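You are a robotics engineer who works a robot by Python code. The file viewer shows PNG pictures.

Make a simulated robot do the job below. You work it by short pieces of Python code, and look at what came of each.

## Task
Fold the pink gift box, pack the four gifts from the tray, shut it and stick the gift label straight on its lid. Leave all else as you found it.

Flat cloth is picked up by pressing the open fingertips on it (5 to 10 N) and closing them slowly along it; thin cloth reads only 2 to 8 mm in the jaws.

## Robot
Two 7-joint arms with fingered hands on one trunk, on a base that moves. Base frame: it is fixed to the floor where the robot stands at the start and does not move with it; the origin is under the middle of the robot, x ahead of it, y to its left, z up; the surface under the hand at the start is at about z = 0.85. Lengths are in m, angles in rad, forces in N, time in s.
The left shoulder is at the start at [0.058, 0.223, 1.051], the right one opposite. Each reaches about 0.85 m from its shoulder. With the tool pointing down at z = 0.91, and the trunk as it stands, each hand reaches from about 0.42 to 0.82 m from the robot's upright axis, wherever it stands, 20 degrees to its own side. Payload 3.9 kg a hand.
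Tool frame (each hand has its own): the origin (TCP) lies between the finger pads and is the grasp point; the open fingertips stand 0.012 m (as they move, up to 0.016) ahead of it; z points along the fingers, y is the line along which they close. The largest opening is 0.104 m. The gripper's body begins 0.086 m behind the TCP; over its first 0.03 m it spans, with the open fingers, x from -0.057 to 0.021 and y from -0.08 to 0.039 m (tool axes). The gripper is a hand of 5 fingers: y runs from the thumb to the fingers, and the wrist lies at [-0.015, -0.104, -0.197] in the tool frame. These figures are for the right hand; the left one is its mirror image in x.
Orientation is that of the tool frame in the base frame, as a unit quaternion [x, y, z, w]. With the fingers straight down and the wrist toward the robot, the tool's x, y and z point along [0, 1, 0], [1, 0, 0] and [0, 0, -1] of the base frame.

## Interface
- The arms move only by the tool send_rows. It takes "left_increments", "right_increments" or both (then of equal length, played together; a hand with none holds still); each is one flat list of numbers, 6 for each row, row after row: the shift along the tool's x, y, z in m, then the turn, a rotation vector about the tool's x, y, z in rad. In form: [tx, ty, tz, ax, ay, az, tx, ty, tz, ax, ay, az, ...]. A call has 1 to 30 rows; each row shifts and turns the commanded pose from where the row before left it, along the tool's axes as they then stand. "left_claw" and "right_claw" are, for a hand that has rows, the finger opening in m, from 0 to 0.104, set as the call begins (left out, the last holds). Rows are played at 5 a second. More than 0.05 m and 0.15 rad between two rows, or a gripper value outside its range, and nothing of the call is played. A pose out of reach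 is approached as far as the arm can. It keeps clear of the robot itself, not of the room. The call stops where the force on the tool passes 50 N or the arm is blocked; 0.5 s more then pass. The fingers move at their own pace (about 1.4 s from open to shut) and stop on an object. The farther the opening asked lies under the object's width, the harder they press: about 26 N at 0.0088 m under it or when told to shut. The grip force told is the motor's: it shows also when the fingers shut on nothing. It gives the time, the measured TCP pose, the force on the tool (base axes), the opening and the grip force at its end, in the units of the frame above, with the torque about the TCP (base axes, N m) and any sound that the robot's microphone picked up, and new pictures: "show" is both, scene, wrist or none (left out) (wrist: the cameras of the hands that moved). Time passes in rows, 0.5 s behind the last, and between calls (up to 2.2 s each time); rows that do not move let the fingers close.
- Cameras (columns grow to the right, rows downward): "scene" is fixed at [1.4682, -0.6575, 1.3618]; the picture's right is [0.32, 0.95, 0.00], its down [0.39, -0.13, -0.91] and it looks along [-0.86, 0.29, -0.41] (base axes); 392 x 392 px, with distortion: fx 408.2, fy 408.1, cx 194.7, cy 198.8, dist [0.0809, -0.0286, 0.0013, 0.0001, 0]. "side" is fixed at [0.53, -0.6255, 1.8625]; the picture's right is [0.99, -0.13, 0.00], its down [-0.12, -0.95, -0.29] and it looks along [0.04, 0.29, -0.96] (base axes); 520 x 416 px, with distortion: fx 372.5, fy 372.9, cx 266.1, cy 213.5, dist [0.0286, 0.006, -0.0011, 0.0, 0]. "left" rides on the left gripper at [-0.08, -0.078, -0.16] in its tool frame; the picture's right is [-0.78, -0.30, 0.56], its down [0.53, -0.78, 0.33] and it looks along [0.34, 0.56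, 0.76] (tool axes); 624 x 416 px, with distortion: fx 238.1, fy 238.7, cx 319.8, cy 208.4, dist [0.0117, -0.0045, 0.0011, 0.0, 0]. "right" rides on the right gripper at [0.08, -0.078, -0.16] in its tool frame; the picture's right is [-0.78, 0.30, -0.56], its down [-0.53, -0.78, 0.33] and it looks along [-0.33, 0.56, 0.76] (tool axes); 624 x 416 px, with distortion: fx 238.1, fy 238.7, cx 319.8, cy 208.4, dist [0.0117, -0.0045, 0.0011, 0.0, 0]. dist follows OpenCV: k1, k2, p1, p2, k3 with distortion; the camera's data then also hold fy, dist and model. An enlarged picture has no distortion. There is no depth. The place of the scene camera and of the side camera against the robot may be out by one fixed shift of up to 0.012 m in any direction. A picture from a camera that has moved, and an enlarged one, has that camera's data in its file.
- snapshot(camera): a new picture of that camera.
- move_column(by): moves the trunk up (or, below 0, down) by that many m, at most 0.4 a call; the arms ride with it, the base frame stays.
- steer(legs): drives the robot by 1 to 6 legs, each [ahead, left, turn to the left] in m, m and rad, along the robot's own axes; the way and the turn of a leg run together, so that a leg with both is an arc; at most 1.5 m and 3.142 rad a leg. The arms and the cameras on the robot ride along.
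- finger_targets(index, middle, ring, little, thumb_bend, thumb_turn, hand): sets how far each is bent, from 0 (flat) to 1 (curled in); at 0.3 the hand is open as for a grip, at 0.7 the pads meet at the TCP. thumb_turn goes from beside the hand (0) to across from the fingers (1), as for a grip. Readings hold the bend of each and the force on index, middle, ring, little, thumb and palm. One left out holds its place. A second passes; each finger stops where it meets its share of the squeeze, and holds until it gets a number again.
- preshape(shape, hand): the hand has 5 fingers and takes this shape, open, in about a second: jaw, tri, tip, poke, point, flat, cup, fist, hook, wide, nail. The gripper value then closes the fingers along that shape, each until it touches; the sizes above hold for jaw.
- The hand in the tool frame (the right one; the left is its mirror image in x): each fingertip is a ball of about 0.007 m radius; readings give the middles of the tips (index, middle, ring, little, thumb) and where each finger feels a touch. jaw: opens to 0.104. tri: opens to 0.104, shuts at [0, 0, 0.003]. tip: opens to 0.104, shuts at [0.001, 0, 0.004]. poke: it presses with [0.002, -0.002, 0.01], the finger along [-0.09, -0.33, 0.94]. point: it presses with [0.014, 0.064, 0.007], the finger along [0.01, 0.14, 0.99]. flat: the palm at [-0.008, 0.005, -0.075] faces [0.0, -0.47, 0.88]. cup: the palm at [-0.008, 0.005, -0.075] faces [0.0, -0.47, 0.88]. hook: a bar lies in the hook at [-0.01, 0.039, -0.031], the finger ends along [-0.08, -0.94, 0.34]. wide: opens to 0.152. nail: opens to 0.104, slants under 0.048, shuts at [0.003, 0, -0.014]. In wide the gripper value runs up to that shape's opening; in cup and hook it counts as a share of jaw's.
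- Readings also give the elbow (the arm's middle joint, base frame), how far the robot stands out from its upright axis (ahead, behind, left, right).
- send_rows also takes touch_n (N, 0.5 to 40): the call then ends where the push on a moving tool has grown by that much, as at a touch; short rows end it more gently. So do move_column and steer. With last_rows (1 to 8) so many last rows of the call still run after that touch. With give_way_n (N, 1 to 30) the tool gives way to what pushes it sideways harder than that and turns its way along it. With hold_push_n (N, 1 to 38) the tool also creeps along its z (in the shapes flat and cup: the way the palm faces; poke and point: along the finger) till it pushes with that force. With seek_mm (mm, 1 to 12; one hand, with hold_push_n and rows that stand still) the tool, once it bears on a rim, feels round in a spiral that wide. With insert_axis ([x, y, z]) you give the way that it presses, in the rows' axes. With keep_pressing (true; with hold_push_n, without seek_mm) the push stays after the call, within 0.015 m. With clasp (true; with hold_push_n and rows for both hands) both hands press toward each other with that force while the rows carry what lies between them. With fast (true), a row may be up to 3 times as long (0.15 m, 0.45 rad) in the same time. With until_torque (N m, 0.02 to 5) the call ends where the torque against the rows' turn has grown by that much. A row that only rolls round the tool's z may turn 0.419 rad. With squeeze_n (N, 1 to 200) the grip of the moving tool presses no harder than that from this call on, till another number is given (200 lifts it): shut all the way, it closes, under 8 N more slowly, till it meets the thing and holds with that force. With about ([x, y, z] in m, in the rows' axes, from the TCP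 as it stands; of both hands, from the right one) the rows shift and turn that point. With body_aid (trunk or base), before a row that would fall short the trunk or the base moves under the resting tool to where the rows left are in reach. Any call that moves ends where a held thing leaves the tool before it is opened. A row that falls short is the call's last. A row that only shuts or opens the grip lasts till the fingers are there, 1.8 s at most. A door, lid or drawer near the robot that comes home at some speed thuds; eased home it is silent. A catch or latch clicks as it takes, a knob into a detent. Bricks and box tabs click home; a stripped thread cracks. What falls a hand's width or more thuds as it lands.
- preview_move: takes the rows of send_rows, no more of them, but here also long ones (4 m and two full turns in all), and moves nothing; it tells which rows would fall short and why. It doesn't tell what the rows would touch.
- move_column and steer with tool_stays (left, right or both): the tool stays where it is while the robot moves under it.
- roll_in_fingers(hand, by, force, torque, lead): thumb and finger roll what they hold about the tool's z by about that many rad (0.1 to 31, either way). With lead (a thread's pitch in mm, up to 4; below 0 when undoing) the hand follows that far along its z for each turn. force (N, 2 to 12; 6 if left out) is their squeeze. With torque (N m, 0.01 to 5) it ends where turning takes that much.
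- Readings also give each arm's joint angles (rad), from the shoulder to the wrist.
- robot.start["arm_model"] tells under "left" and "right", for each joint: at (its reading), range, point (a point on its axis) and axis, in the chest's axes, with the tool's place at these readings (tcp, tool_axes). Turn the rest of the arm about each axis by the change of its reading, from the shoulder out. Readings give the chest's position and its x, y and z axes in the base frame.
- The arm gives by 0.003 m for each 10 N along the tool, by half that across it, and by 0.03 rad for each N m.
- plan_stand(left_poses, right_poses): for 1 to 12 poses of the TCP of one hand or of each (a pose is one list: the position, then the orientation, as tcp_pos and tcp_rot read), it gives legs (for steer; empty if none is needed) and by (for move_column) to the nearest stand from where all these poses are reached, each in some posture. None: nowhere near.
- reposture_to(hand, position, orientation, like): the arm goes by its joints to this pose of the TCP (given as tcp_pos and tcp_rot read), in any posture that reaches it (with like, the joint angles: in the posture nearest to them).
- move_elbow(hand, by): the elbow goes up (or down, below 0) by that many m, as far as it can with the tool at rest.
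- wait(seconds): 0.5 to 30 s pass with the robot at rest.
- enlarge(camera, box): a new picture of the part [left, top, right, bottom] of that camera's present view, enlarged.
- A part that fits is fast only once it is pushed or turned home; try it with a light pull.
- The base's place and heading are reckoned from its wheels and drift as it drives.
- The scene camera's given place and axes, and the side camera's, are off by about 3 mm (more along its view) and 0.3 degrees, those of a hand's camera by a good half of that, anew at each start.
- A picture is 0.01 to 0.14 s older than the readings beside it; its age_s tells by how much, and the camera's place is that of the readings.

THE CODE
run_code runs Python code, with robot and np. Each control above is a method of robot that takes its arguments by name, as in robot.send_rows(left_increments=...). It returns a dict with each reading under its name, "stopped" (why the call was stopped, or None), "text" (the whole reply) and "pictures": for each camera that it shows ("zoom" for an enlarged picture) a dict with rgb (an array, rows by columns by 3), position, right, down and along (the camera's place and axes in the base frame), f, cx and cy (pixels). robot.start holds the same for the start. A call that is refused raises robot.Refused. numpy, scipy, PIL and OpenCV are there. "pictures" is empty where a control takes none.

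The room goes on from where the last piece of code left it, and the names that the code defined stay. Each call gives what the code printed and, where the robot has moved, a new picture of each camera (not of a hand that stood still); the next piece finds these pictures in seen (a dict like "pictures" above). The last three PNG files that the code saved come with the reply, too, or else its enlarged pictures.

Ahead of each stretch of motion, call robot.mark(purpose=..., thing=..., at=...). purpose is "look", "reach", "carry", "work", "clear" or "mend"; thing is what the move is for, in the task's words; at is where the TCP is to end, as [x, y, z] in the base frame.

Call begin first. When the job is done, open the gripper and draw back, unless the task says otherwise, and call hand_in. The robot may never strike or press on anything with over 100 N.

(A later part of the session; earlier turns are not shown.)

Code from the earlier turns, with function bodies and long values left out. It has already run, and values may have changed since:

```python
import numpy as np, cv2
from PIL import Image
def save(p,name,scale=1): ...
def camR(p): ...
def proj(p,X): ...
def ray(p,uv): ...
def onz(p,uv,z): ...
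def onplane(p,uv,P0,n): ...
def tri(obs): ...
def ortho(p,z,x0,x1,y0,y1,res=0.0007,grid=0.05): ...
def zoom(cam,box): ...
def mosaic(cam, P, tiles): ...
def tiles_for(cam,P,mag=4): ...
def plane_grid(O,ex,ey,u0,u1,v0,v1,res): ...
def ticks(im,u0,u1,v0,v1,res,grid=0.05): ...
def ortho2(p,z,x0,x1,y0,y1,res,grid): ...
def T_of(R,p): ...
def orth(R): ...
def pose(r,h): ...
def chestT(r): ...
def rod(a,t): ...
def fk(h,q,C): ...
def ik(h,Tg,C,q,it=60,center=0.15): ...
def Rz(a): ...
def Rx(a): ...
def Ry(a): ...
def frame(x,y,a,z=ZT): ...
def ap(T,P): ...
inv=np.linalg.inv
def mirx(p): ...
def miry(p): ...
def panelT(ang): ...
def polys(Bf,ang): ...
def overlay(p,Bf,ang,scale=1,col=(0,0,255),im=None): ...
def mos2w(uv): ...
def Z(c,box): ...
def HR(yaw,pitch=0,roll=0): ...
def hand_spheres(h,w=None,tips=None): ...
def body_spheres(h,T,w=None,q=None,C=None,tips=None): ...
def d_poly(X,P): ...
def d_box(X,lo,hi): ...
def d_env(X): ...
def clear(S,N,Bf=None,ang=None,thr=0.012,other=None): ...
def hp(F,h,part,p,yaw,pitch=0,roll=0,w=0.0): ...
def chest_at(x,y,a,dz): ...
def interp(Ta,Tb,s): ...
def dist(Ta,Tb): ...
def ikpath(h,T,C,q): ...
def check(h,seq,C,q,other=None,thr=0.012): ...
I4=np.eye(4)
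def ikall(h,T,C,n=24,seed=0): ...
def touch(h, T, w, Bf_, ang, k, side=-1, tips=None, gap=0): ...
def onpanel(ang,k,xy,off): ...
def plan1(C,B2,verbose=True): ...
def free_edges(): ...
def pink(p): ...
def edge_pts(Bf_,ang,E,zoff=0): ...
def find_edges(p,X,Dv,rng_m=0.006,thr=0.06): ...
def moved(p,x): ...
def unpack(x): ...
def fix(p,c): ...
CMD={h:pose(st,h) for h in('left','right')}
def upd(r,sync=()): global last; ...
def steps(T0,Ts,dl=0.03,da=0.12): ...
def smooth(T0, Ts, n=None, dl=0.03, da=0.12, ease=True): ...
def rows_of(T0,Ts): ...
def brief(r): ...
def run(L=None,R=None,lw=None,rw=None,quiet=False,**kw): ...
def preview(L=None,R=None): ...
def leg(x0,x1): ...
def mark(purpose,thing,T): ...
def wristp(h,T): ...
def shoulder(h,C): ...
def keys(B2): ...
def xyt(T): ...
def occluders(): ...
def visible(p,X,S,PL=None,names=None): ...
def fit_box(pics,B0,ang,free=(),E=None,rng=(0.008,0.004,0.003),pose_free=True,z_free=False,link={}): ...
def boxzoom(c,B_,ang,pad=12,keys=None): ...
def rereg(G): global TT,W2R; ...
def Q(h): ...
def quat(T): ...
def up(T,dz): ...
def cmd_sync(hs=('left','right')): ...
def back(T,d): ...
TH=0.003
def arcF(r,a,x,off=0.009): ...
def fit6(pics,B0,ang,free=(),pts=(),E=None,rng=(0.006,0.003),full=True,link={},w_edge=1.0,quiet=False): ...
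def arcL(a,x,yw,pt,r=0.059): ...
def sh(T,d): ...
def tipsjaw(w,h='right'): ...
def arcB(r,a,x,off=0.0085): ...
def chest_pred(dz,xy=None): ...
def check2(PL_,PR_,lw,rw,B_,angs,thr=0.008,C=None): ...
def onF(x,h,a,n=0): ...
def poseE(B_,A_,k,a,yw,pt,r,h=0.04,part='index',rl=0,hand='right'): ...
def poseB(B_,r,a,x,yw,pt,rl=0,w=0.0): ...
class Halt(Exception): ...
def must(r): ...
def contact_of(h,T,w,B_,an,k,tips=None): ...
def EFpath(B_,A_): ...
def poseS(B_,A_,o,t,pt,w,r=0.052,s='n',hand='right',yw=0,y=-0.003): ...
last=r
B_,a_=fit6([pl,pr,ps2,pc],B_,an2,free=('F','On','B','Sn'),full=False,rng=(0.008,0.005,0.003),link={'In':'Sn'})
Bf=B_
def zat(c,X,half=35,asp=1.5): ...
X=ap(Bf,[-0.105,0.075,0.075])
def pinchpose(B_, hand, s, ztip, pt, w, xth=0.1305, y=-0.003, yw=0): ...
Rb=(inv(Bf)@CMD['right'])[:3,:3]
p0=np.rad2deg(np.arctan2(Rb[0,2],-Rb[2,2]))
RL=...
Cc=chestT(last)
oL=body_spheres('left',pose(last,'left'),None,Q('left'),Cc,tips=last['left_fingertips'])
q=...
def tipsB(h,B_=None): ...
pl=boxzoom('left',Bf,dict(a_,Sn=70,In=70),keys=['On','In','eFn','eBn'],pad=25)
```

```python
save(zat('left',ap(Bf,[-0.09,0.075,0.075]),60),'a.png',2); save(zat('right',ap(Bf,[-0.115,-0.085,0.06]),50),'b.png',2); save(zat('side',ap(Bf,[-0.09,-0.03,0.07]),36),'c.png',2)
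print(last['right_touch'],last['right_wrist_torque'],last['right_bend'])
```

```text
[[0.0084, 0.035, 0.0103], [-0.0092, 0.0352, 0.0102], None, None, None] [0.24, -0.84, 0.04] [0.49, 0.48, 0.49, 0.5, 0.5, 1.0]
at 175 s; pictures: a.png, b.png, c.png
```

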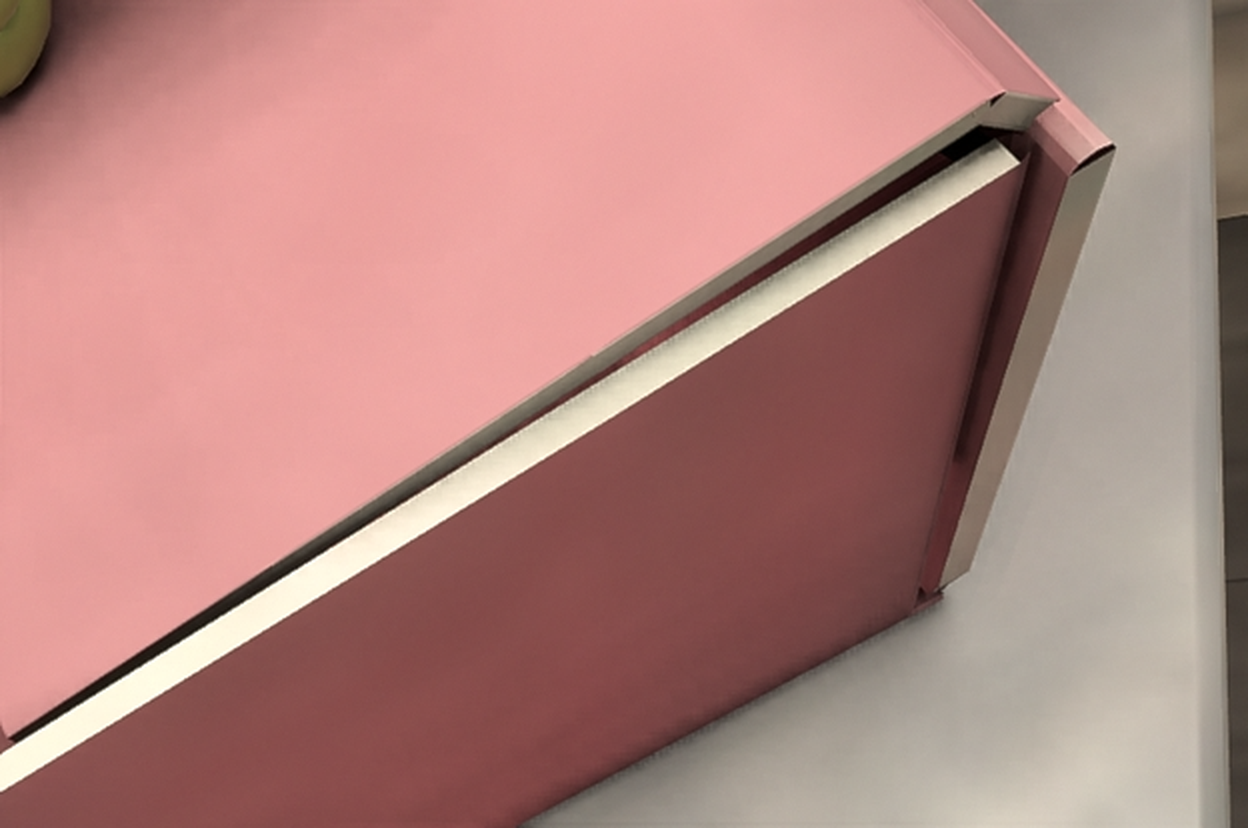

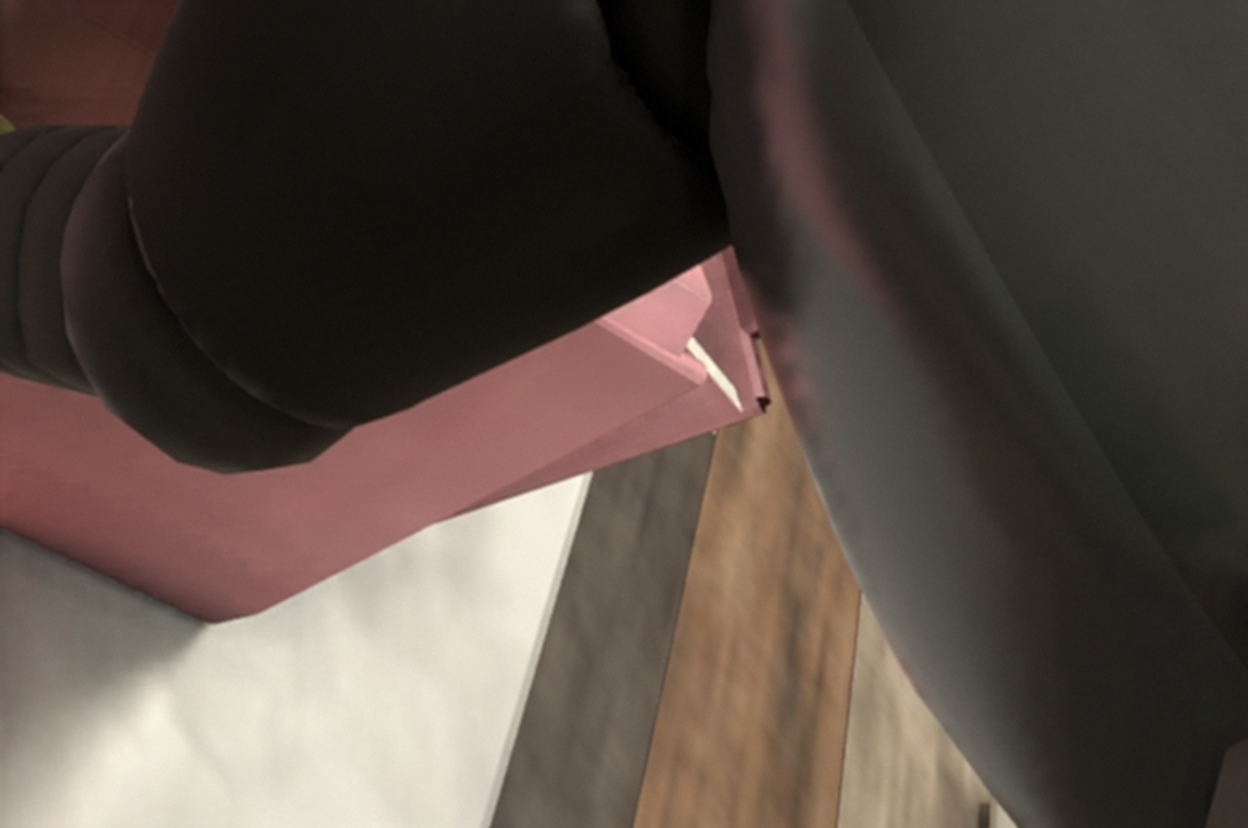

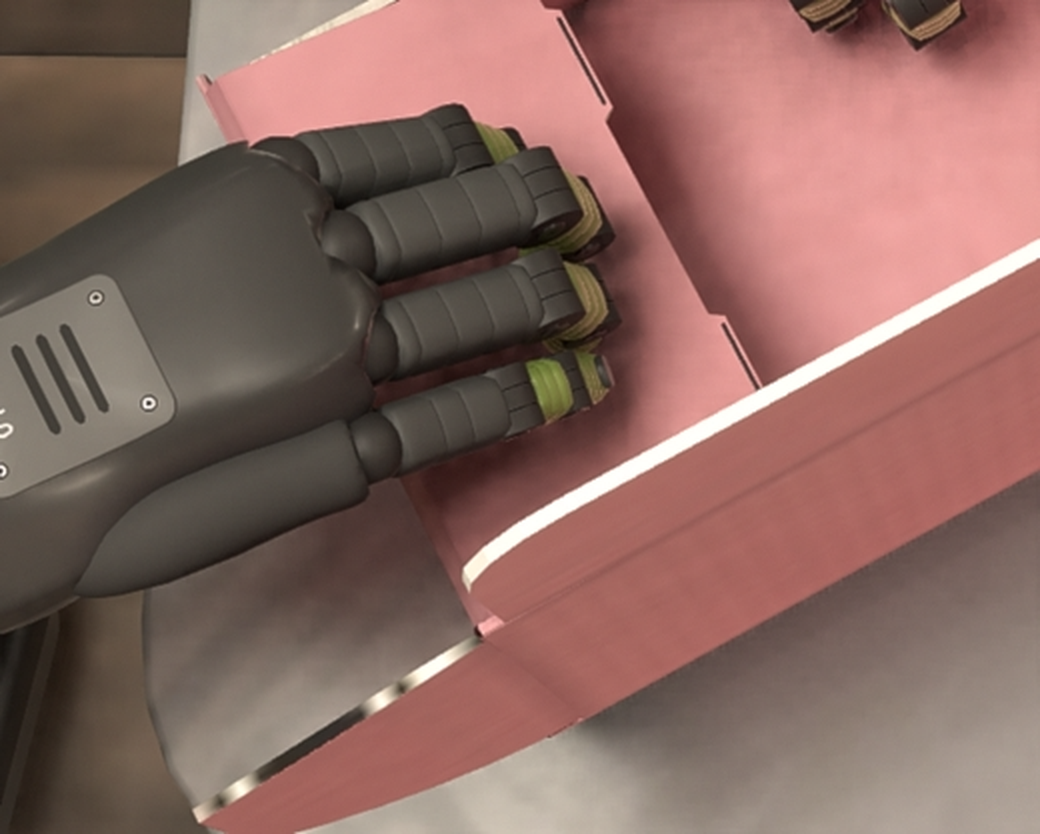

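```python
pl=zat('left',ap(Bf,[-0.09,0.075,0.075]),60); pr=zat('right',ap(Bf,[-0.115,-0.085,0.06]),50)
f2=lambda u,v:(np.array([u,v])+0.5)/2-0.5
pts=[(pl,'On',(-0.1935,0.0783,-TH),f2(1113,148)),(pl,'In',(-0.2,0.0742,-TH),f2(1003,93)),(pl,'In',(-0.2707,0.0712,-TH),f2(7,735)),(pl,'F',(-0.1162,0.1505,-TH),f2(1021,160)),(pl,'floor',(-0.1162,0.0788,-TH),f2(915,612))]
B3,a3=fit6([],Bf,dict(a_,Sn=50,In=50),free=('On','Sn','In','F'),pts=pts,full=None)
B3,a3=fit6([],Bf,dict(a_,Sn=50,In=50),free=('On','Sn','In','F'),pts=pts,full=False)
for e in (90,100,110,120,130):
    an_=dict(a3,eBn=e); uv=proj(pr,np.array([ap(Bf,onpanel(an_,'eBn',xy,-TH/2)) for xy in[(-0.119,-0.148),(-0.14,-0.147)]]))*2
    print(e,uv.round(0).tolist(),np.rad2deg(np.arctan2(*(uv[0]-uv[1])[::-1])).round(1),onpanel(an_,'eBn',(-0.1646,-0.1454),-TH/2).round(4))
print(np.rad2deg(np.arctan2(70,50)))
Image.fromarray(overlay(pl,B3,a3,2)).save('a.png');Image.fromarray(overlay(pr,B3,dict(a3,eBn=100),2)).save('b.png')
for rr in (0,0.01,0.02,0.03,0.045,0.07): print(rr,onpanel(a3,'In',(-0.2-rr,0),0).round(4),onpanel(a3,'In',(-0.2-rr,0),-TH).round(4))
```

```text
fit [ 0.476  -0.3787  0.85  ] zyx [21.9  0.   0. ] {'On': 91.6, 'Sn': 25.8, 'In': 68.0, 'F': 94.2} n [] med 0.22 pts [1. 2. 0. 1. 0. 0. 1. 1. 2. 4.]
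fit [ 0.4778 -0.376   0.85  ] zyx [23.6  0.   0. ] {'On': 90.7, 'Sn': 29.5, 'In': 64.3, 'F': 92.8} n [] med 0.04 pts [0. 0. 1. 1. 0. 0. 0. 0. 0. 2.]
90 [[754.0, 420.0], [654.0, 325.0]] 43.7 [-0.1162 -0.0472  0.0795]
100 [[753.0, 416.0], [648.0, 290.0]] 50.3 [-0.1077 -0.048   0.0793]
110 [[752.0, 412.0], [646.0, 261.0]] 54.9 [-0.0996 -0.0501  0.0788]
120 [[752.0, 409.0], [647.0, 237.0]] 58.4 [-0.0919 -0.0535  0.0779]
130 [[753.0, 407.0], [651.0, 221.0]] 61.3 [-0.085  -0.0582  0.0767]
54.46232220802562
0 [-0.1142  0.      0.0803] [-0.114   0.      0.0833]
0.01 [-0.1043  0.      0.0796] [-0.104   0.      0.0825]
0.02 [-0.0943  0.      0.0788] [-0.0941  0.      0.0818]
0.03 [-0.0843  0.      0.078 ] [-0.0841  0.      0.081 ]
0.045 [-0.0694  0.      0.0768] [-0.0691  0.      0.0798]
0.07 [-0.0445  0.      0.0748] [-0.0442  0.      0.0778]
at 175 s; pictures: a.png, b.png
```

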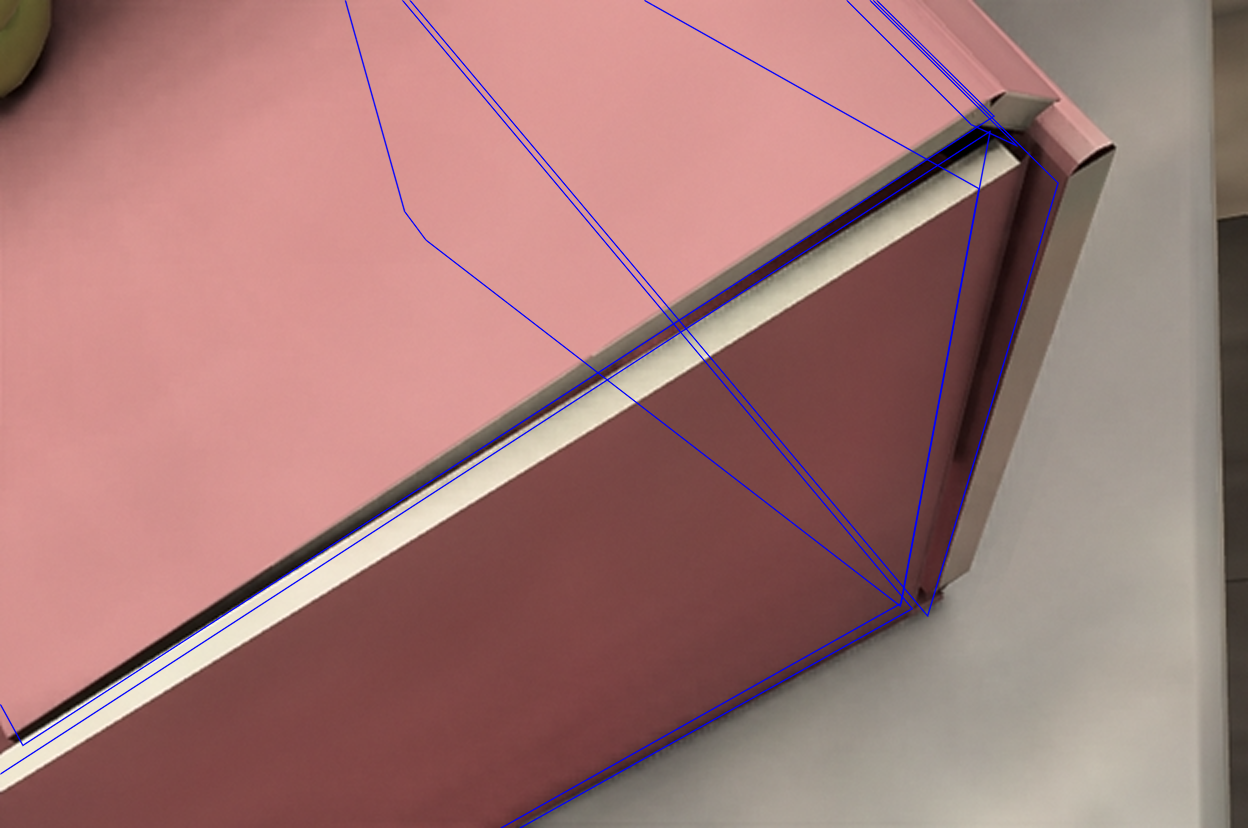

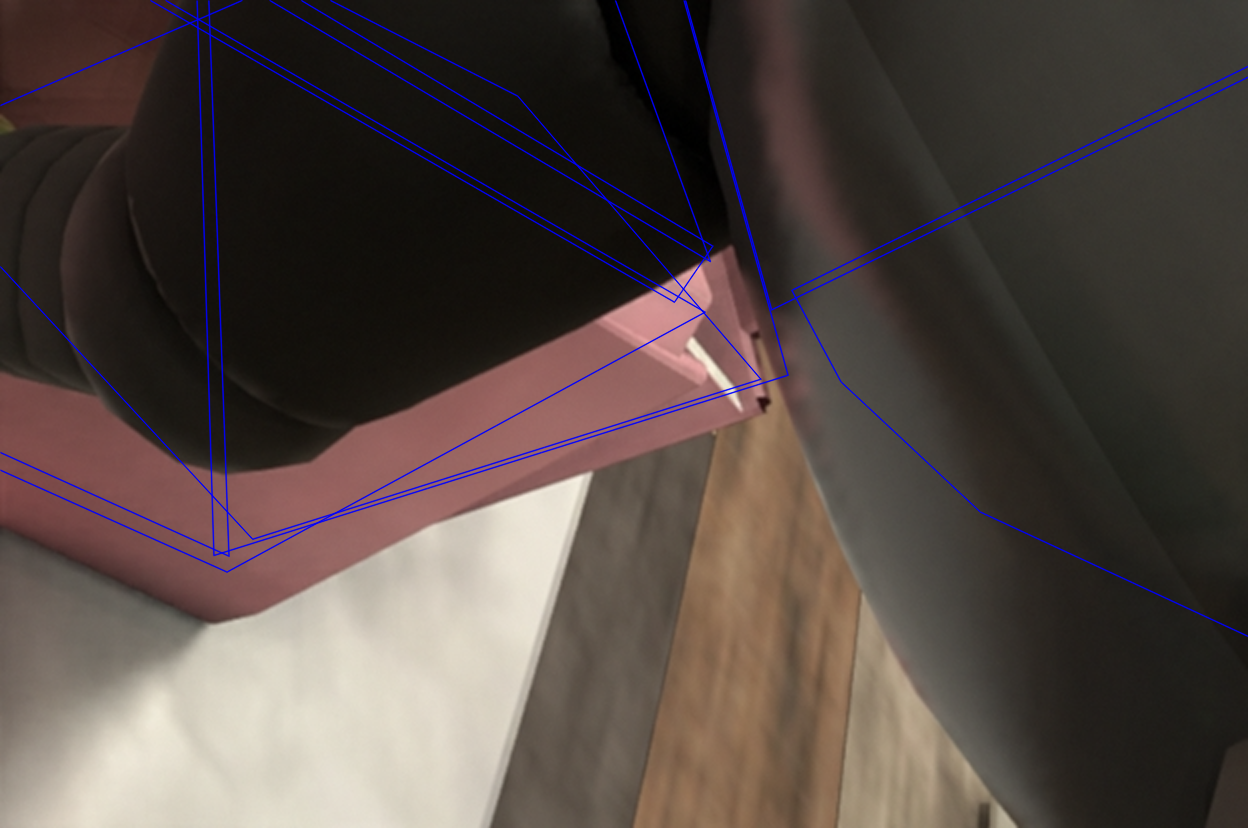

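```python
Tu=pinchpose(Bf,'right','n',0.114,33,0.054); print(ap(inv(Bf)@Tu,tipsjaw(0.054,'right')).round(3))
mark('mend','near inner wall of the gift box',Tu)
r=must(run(R=smooth(CMD['right'],[Tu],n=5))); print(tipsB('right').round(3).tolist())
pl=zat('left',ap(Bf,[-0.09,0.075,0.085]),70); pr=zat('right',ap(Bf,[-0.115,-0.085,0.06]),50); save(pl,'a.png',2); save(pr,'b.png',2)
p=boxzoom('left',Bf,dict(a_,Sn=30,In=30),keys=['On','In','eFn','eBn'],pad=25); save(p,'c.png',2)
```

```text
[[-0.072  0.014  0.114]
 [-0.072 -0.003  0.114]
 [-0.073 -0.02   0.118]
 [-0.08  -0.035  0.128]
 [-0.131  0.008  0.078]]
t 176.7 stopped=None
 l p[ 0.4631 -0.2849  0.8765] err 4.9mm/0.3deg F[-4.5, 7.6, 24.2] w0.0259 g17.4 ff[0.0, 27.6, 0.0, 0.0, 6.8, 0.0] q[ 1.7  0.7 -1.6  1.3  1.7 -1.1 -0.2]
 r p[ 0.381  -0.4104  0.9308] err 18.1mm/3.1deg F[-0.5, -1.6, 0.9] w0.0529 g0.1 ff[0.0, 0.7, 0.0, 0.0, 0.3, 0.1] q[ 1.1  0.4 -0.9  1.9  0.5 -1.   0.5]
   >> right joints allow a turn about the tool's z of: [1.571, -3.491]
[[-0.069, 0.011, 0.095], [-0.072, -0.006, 0.093], [-0.07, -0.022, 0.099], [-0.075, -0.038, 0.11], [-0.13, 0.007, 0.06]]
at 177 s; pictures: scene, right, side, a.png, b.png, c.png
```

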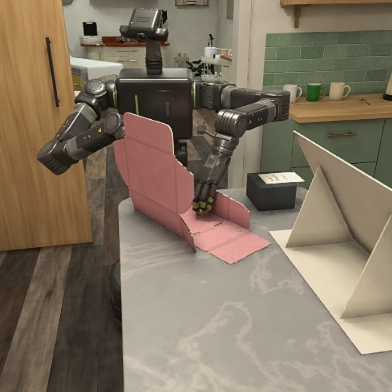

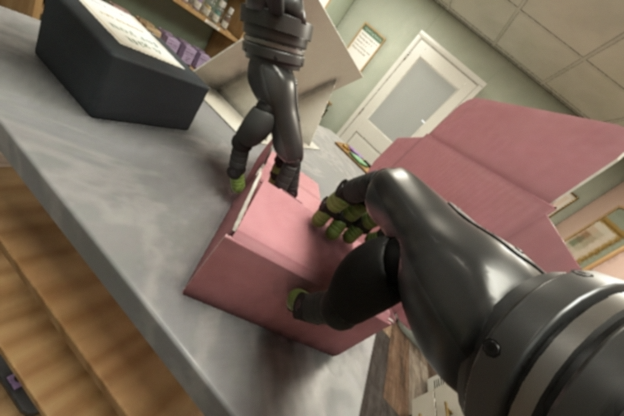

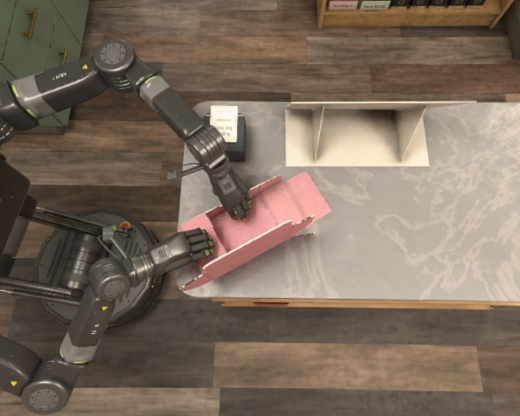

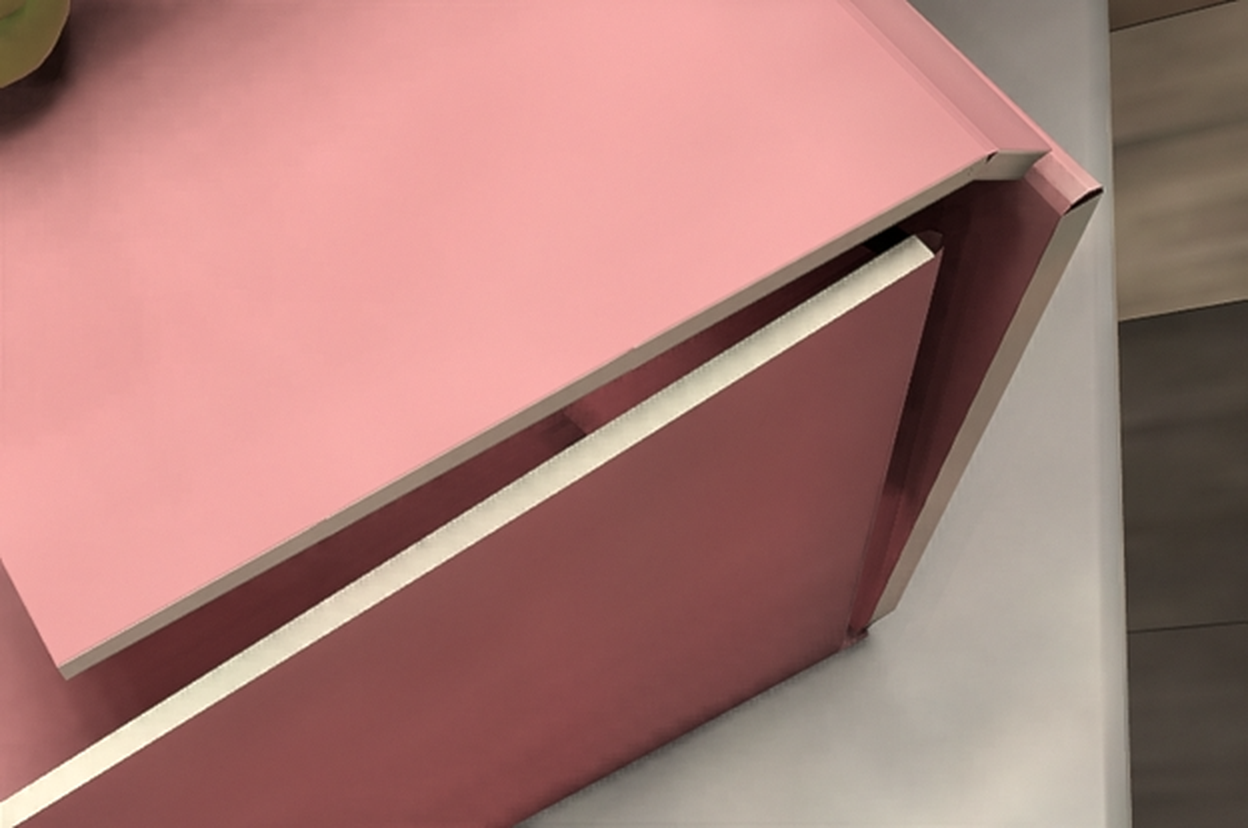

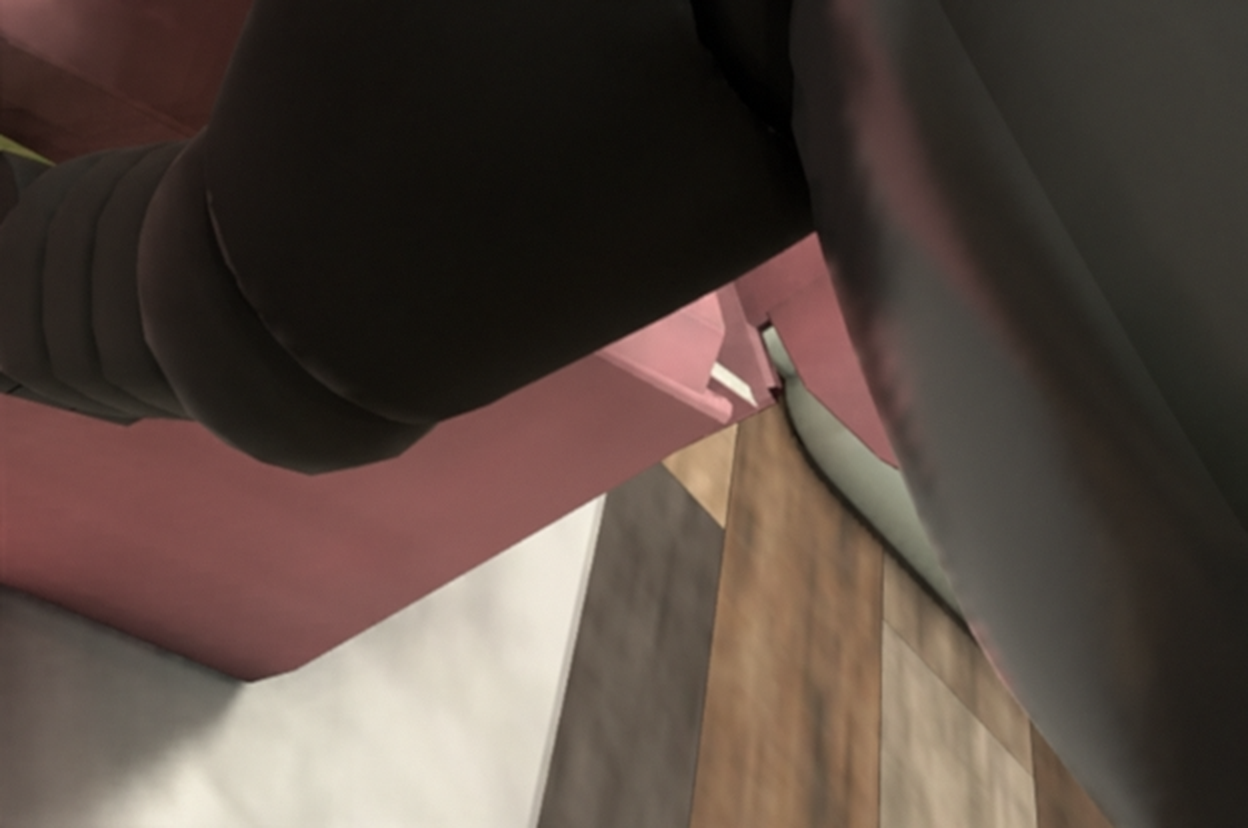

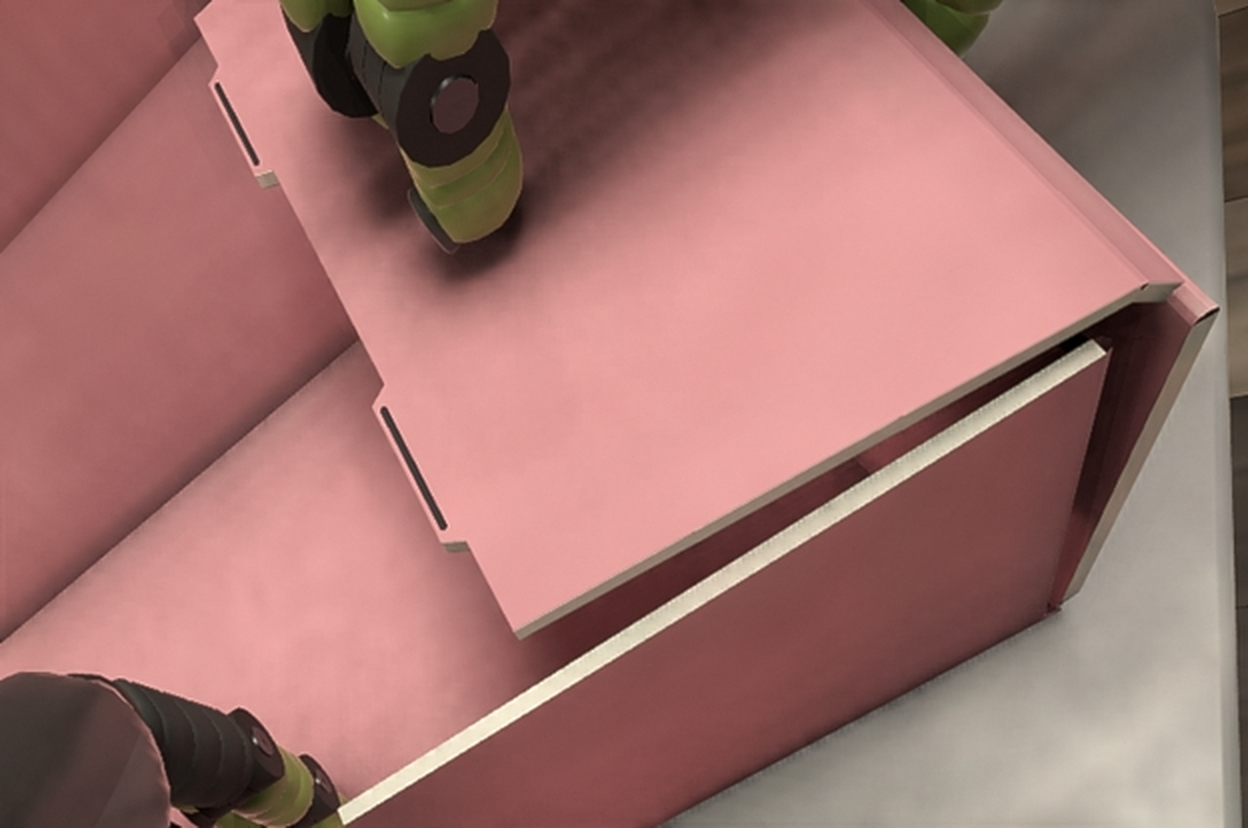

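```python
Cold=CMD['right'].copy(); print(last['text'])
r0=robot.preview_move(right_increments=[0]*6); print(r0['text'])
r1=robot.snapshot(camera='right'); print({k:v for k,v in r1.items() if k not in('pictures',)}); print(r1['pictures']['right']['position'], ap(pose(last,'right'),[0.08,-0.078,-0.16]), ap(Cold,[0.08,-0.078,-0.16]))
```

```text
t: 176.7
left_tcp_pos: [0.4631, -0.2849, 0.8765]
left_tcp_rot: [0.969, 0.226, -0.016, -0.098]
left_contact_force: [-4.5, 7.6, 24.2]
left_wrist_torque: [-1.37, -0.85, -0.03]
left_grip_width: 0.0259
left_grasp_force: 17.4
left_shape: fingers
left_bend: [0.36, 0.28, 0.35, 0.37, 0.85, 1.0]
left_finger forces: [0.0, 27.6, 0.0, 0.0, 6.8, 0.0]
left_fingertips: [[-0.0065, 0.0516, 0.0046], [0.0109, 0.0625, 0.0036], [0.028, 0.0532, 0.001], [0.0433, 0.0511, -0.0156], [-0.0036, 0.0117, -0.005]]
left_touch: [-, [0.0068, 0.0656, 0.0101], -, -, [-0.004, 0.018, -0.006]]
left_joint angles: [1.744, 0.681, -1.597, 1.333, 1.663, -1.134, -0.171]
left_elbow: [0.2578, 0.0137, 1.0869]
right_tcp_pos: [0.381, -0.4104, 0.9308]
right_tcp_rot: [0.548, 0.795, 0.215, 0.145]
right_contact_force: [-0.5, -1.6, 0.9]
right_wrist_torque: [0.04, -0.02, 0.02]
right_grip_width: 0.0529
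right_grasp_force: 0.1
right_shape: jaw
right_bend: [0.49, 0.52, 0.49, 0.49, 0.49, 1.0]
right_finger forces: [0.0, 0.7, 0.0, 0.0, 0.3, 0.1]
right_fingertips: [[0.0061, 0.0338, 0.0035], [-0.0113, 0.0309, 0.0037], [-0.0275, 0.0351, -0.0005], [-0.0431, 0.037, -0.0125], [-0.0001, -0.0363, 0.0036]]
right_touch: [-, [-0.0122, 0.0298, 0.0118], -, -, -]
right_joint angles: [1.105, 0.379, -0.925, 1.888, 0.534, -1.033, 0.548]
right_elbow: [0.0294, -0.6956, 0.9106]
right joints allow a turn about the tool's z of: [1.571, -3.491]
trunk travel left (down, up): [-0.198, 0.193]
robot x, y, heading: [-0.1684, -0.2923, -0.308]
stands out: [0.679, 0.417, 0.482, 0.402]
chest position: [-0.1611, -0.2875, 1.0821]
chest axes: [[0.9452, -0.2989, -0.1312], [0.3014, 0.9535, -0.0011], [0.1255, -0.0385, 0.9913]]
every row is in reach
right fingertips at the last pose, as now bent (base frame): [[0.408, -0.394, 0.944], [0.412, -0.411, 0.942], [0.419, -0.425, 0.947], [0.421, -0.442, 0.959], [0.353, -0.421, 0.909]]
{'stopped': None, 'text': 'taken', 'taken': ''}
[ 0.2153 -0.3888  1.0304] [ 0.21468624 -0.38887478  1.0306018 ] [ 0.21468624 -0.38887478  1.0306018 ]
at 177 s; pictures: scene, side
```

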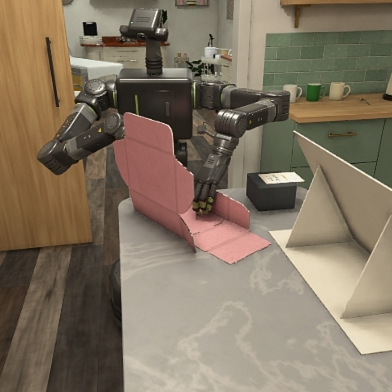

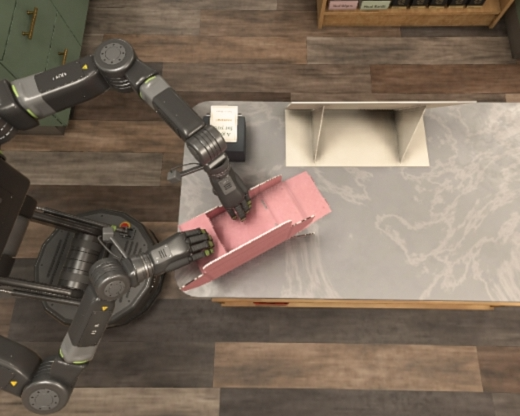

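```python
def upd(r,sync=()):
    global last
    last=r
    for h in('left','right'):
        if h+'_tcp_pos' in r:
            d,a=dist(CMD[h],pose(r,h)); F=np.linalg.norm(r[h+'_contact_force'])
            if h in sync or ((d>0.012 or a>0.08) and F<6): CMD[h]=pose(r,h)
    return r
cmd_sync(('right',))
pl=zat('left',ap(Bf,[-0.09,0.075,0.085]),70); pr=zat('right',ap(Bf,[-0.115,-0.085,0.06]),50)
pts=[(pl,'On',(-0.1935,0.0783,-TH),f2(1102,190)),(pl,'In',(-0.2,0.0742,-TH),f2(995,154)),(pl,'In',(-0.2707,0.0712,-TH),f2(62,663)),(pl,'F',(-0.1162,0.1505,-TH),f2(936,253)),(pl,'floor',(-0.1162,0.0788,-TH),f2(843,648))]
B3,a3=fit6([],Bf,dict(a_,Sn=50,In=40),free=('On','Sn','In','F'),pts=pts,full=False)
for e in (80,90,100,110):
    an_=dict(a3,eBn=e); uv=proj(pr,np.array([ap(Bf,onpanel(an_,'eBn',xy,-TH/2)) for xy in[(-0.119,-0.148),(-0.14,-0.147)]]))*2
    print(e,uv.round(0).tolist(),np.rad2deg(np.arctan2(*(uv[0]-uv[1])[::-1])).round(1),onpanel(an_,'eBn',(-0.1646,-0.1454),-TH/2).round(4))
print(np.rad2deg(np.arctan2(398-368,752-714)))
for rr in (0,0.01,0.02,0.03,0.045,0.07): print(rr,onpanel(a3,'In',(-0.2-rr,0),0).round(4),onpanel(a3,'In',(-0.2-rr,0),-TH).round(4))
ps2=boxzoom('side',Bf,a3,keys=['floor','F','B','On','In','Op','Ip'],pad=5); pc=boxzoom('scene',Bf,a3,keys=['floor','F','B','Ip','Op'])
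B4,a4=fit6([ps2,pc],Bf,a3,free=('B',),full=False,rng=(0.005,0.003))
```

```text
right cmd-meas [ 0.1 -0.1 -1. ]
fit [ 0.4782 -0.3869  0.85  ] zyx [19.5  0.   0. ] {'On': 86.5, 'Sn': 44.0, 'In': 49.4, 'F': 92.7} n [] med 0.09 pts [0. 0. 1. 1. 0. 0. 0. 0. 0. 3.]
80 [[753.0, 408.0], [661.0, 349.0]] 32.5 [-0.1246 -0.048   0.0793]
90 [[751.0, 404.0], [649.0, 312.0]] 41.8 [-0.1162 -0.0472  0.0795]
100 [[750.0, 400.0], [640.0, 279.0]] 47.7 [-0.1077 -0.048   0.0793]
110 [[749.0, 396.0], [636.0, 252.0]] 51.9 [-0.0996 -0.0501  0.0788]
38.29016319224307
0 [-0.1186  0.      0.0795] [-0.1186  0.      0.0825]
0.01 [-0.1086  0.      0.0795] [-0.1086  0.      0.0825]
0.02 [-0.0986  0.      0.0795] [-0.0986  0.      0.0825]
0.03 [-0.0886  0.      0.0795] [-0.0886  0.      0.0825]
0.045 [-0.0736  0.      0.0795] [-0.0736  0.      0.0825]
0.07 [-0.0486  0.      0.0795] [-0.0486  0.      0.0825]
fit [ 0.4777 -0.381   0.85  ] zyx [21.7  0.   0. ] {'B': 75.6} n [87, 59] med 0.36 pts
at 177 s; pictures: scene, side, 427_zoom.png, 429_zoom.png, 431_zoom.png
```

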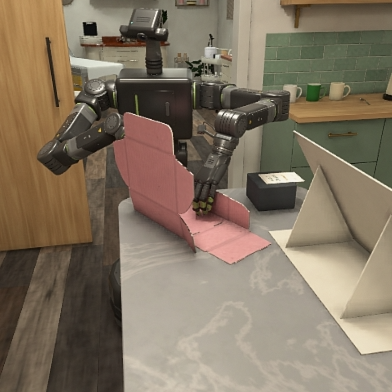

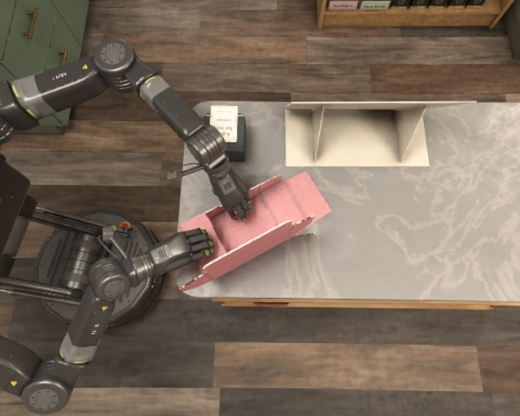

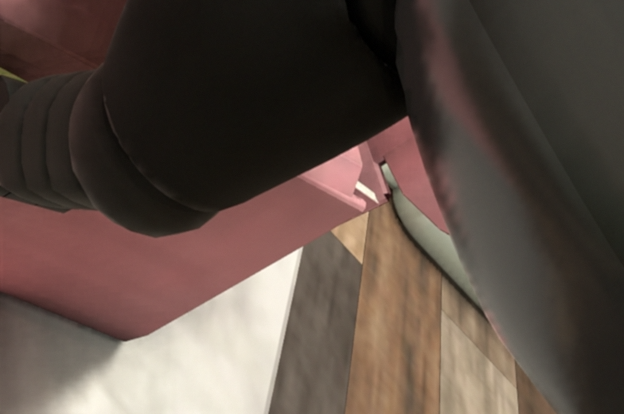

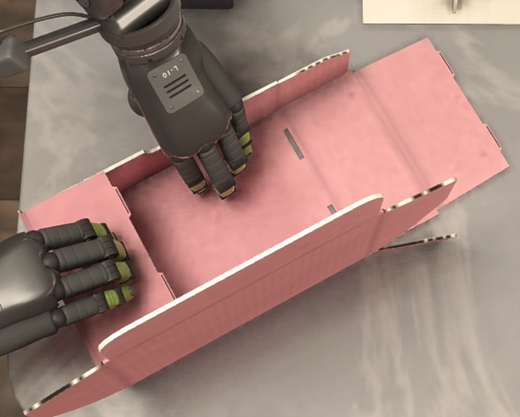

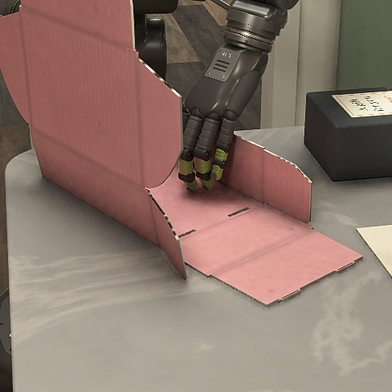

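```python
Bf=B4; a_=a3
mark('work','near inner wall of the gift box',pinchpose(Bf,'right','n',0.032,1,0.022))
w,rows=RL[0]
r=run(R=[pinchpose(Bf,'right','n',z,pt,w,xth=0.1315) for z,pt in rows],touch_n=12); print(tipsB('right').round(3).tolist())
p=boxzoom('left',Bf,dict(a_,Sn=60,In=60),keys=['On','In','eFn','eBn'],pad=25); save(p,'a.png',2); pr=zat('right',ap(Bf,[-0.115,-0.085,0.06]),50); save(pr,'b.png',1)
```

```text
t 178.4 stopped=None
 l p[ 0.4629 -0.2847  0.8764] err 5.0mm/0.3deg F[-4.2, 8.7, 24.0] w0.0261 g17.4 ff[0.0, 28.0, 0.0, 0.0, 7.0, 0.0] q[ 1.7  0.7 -1.6  1.3  1.7 -1.1 -0.2]
 r p[ 0.3812 -0.411   0.9054] err 3.1mm/0.9deg F[1.5, -0.3, 4.7] w0.0544 g0.0 ff[1.7, 2.7, 0.1, 0.0, 0.0, 0.0] q[ 1.2  0.4 -1.   1.8  0.7 -1.1  0.5]
   >> right joints allow a turn about the tool's z of: [1.396, -3.142]
[[-0.068, 0.014, 0.065], [-0.066, -0.003, 0.064], [-0.068, -0.019, 0.069], [-0.071, -0.035, 0.081], [-0.132, 0.008, 0.04]]
at 178 s; pictures: scene, right, side, a.png, b.png
```

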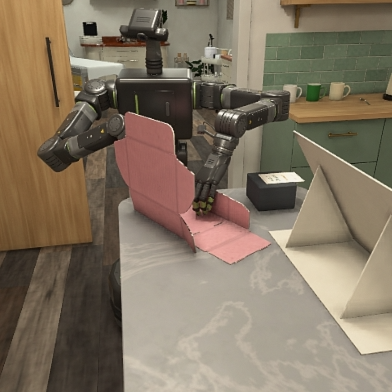

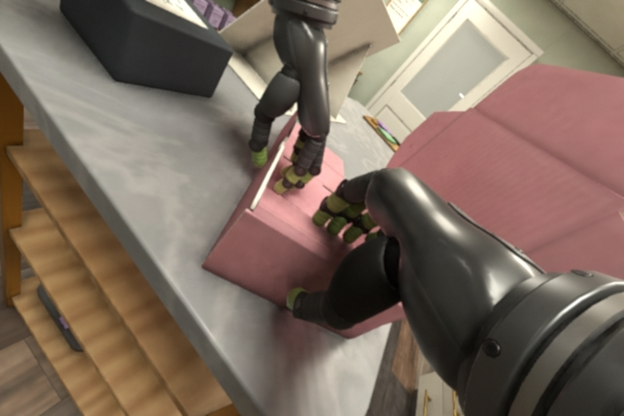

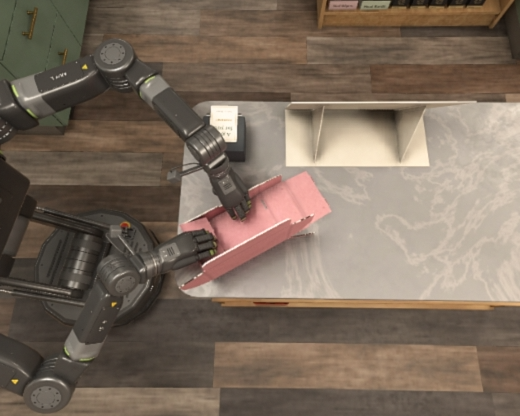

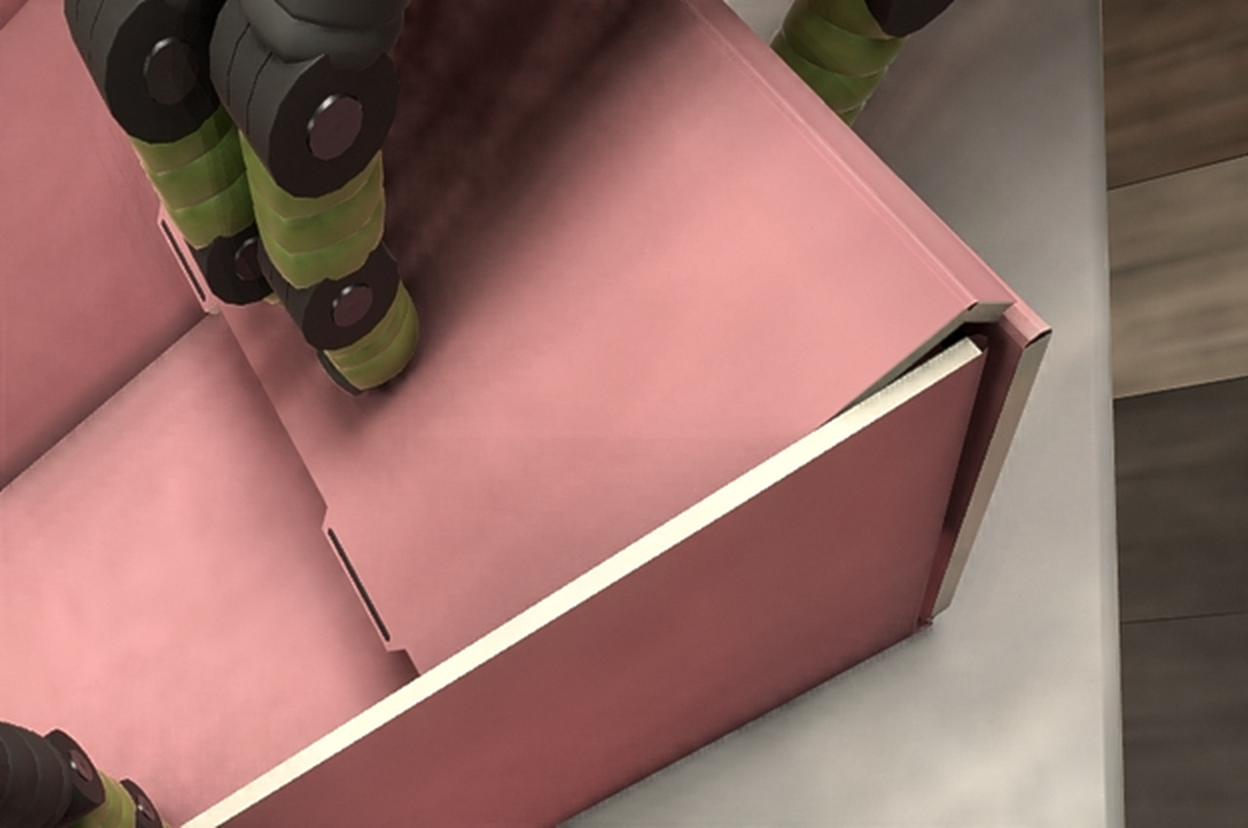

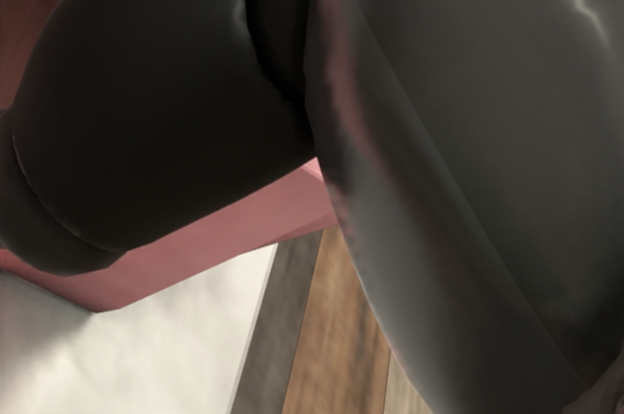

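```python
for w,rows in RL[1:]:
    r=must(run(R=[pinchpose(Bf,'right','n',z,pt,w,xth=0.1315) for z,pt in rows],rw=w)); print(tipsB('right').round(3).tolist())
    if np.linalg.norm(r['right_contact_force'])>12: break
p=boxzoom('left',Bf,dict(a_,Sn=80,In=80),keys=['On','In','eFn','eBn'],pad=25); save(p,'a.png',2)
ps2=boxzoom('side',Bf,a3,keys=['floor','F','B','On'],pad=5); save(ps2,'b.png',2)
B4,a4=fit6([ps2,boxzoom('scene',Bf,a3,keys=['floor','F','B','Ip','Op'])],Bf,dict(a3,Sn=80,In=80),free=('B','F'),full=False,rng=(0.006,0.003))
```

```text
t 179.4 stopped=None
 l p[ 0.4617 -0.284   0.8764] err 5.9mm/0.3deg F[-3.5, 8.6, 25.1] w0.0255 g16.9 ff[0.1, 27.9, 0.1, 0.0, 6.3, 0.0] q[ 1.7  0.7 -1.6  1.3  1.7 -1.1 -0.2]
 r p[ 0.3774 -0.4114  0.9032] err 11.0mm/1.9deg F[1.6, 1.1, 15.0] w0.0477 g5.1 ff[6.6, 5.1, 2.2, 0.0, 0.0, 0.0] q[ 1.3  0.3 -1.   1.7  0.8 -1.3  0.5]
   >> right joints allow a turn about the tool's z of: [2.793, -2.094]
[[-0.071, 0.015, 0.057], [-0.069, -0.002, 0.057], [-0.074, -0.018, 0.06], [-0.077, -0.034, 0.071], [-0.129, 0.01, 0.046]]
fit [ 0.4777 -0.3815  0.85  ] zyx [21.8  0.   0. ] {'B': 76.6, 'F': 92.3} n [44, 62] med 0.30 pts
at 181 s; pictures: scene, right, side, a.png, b.png
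```

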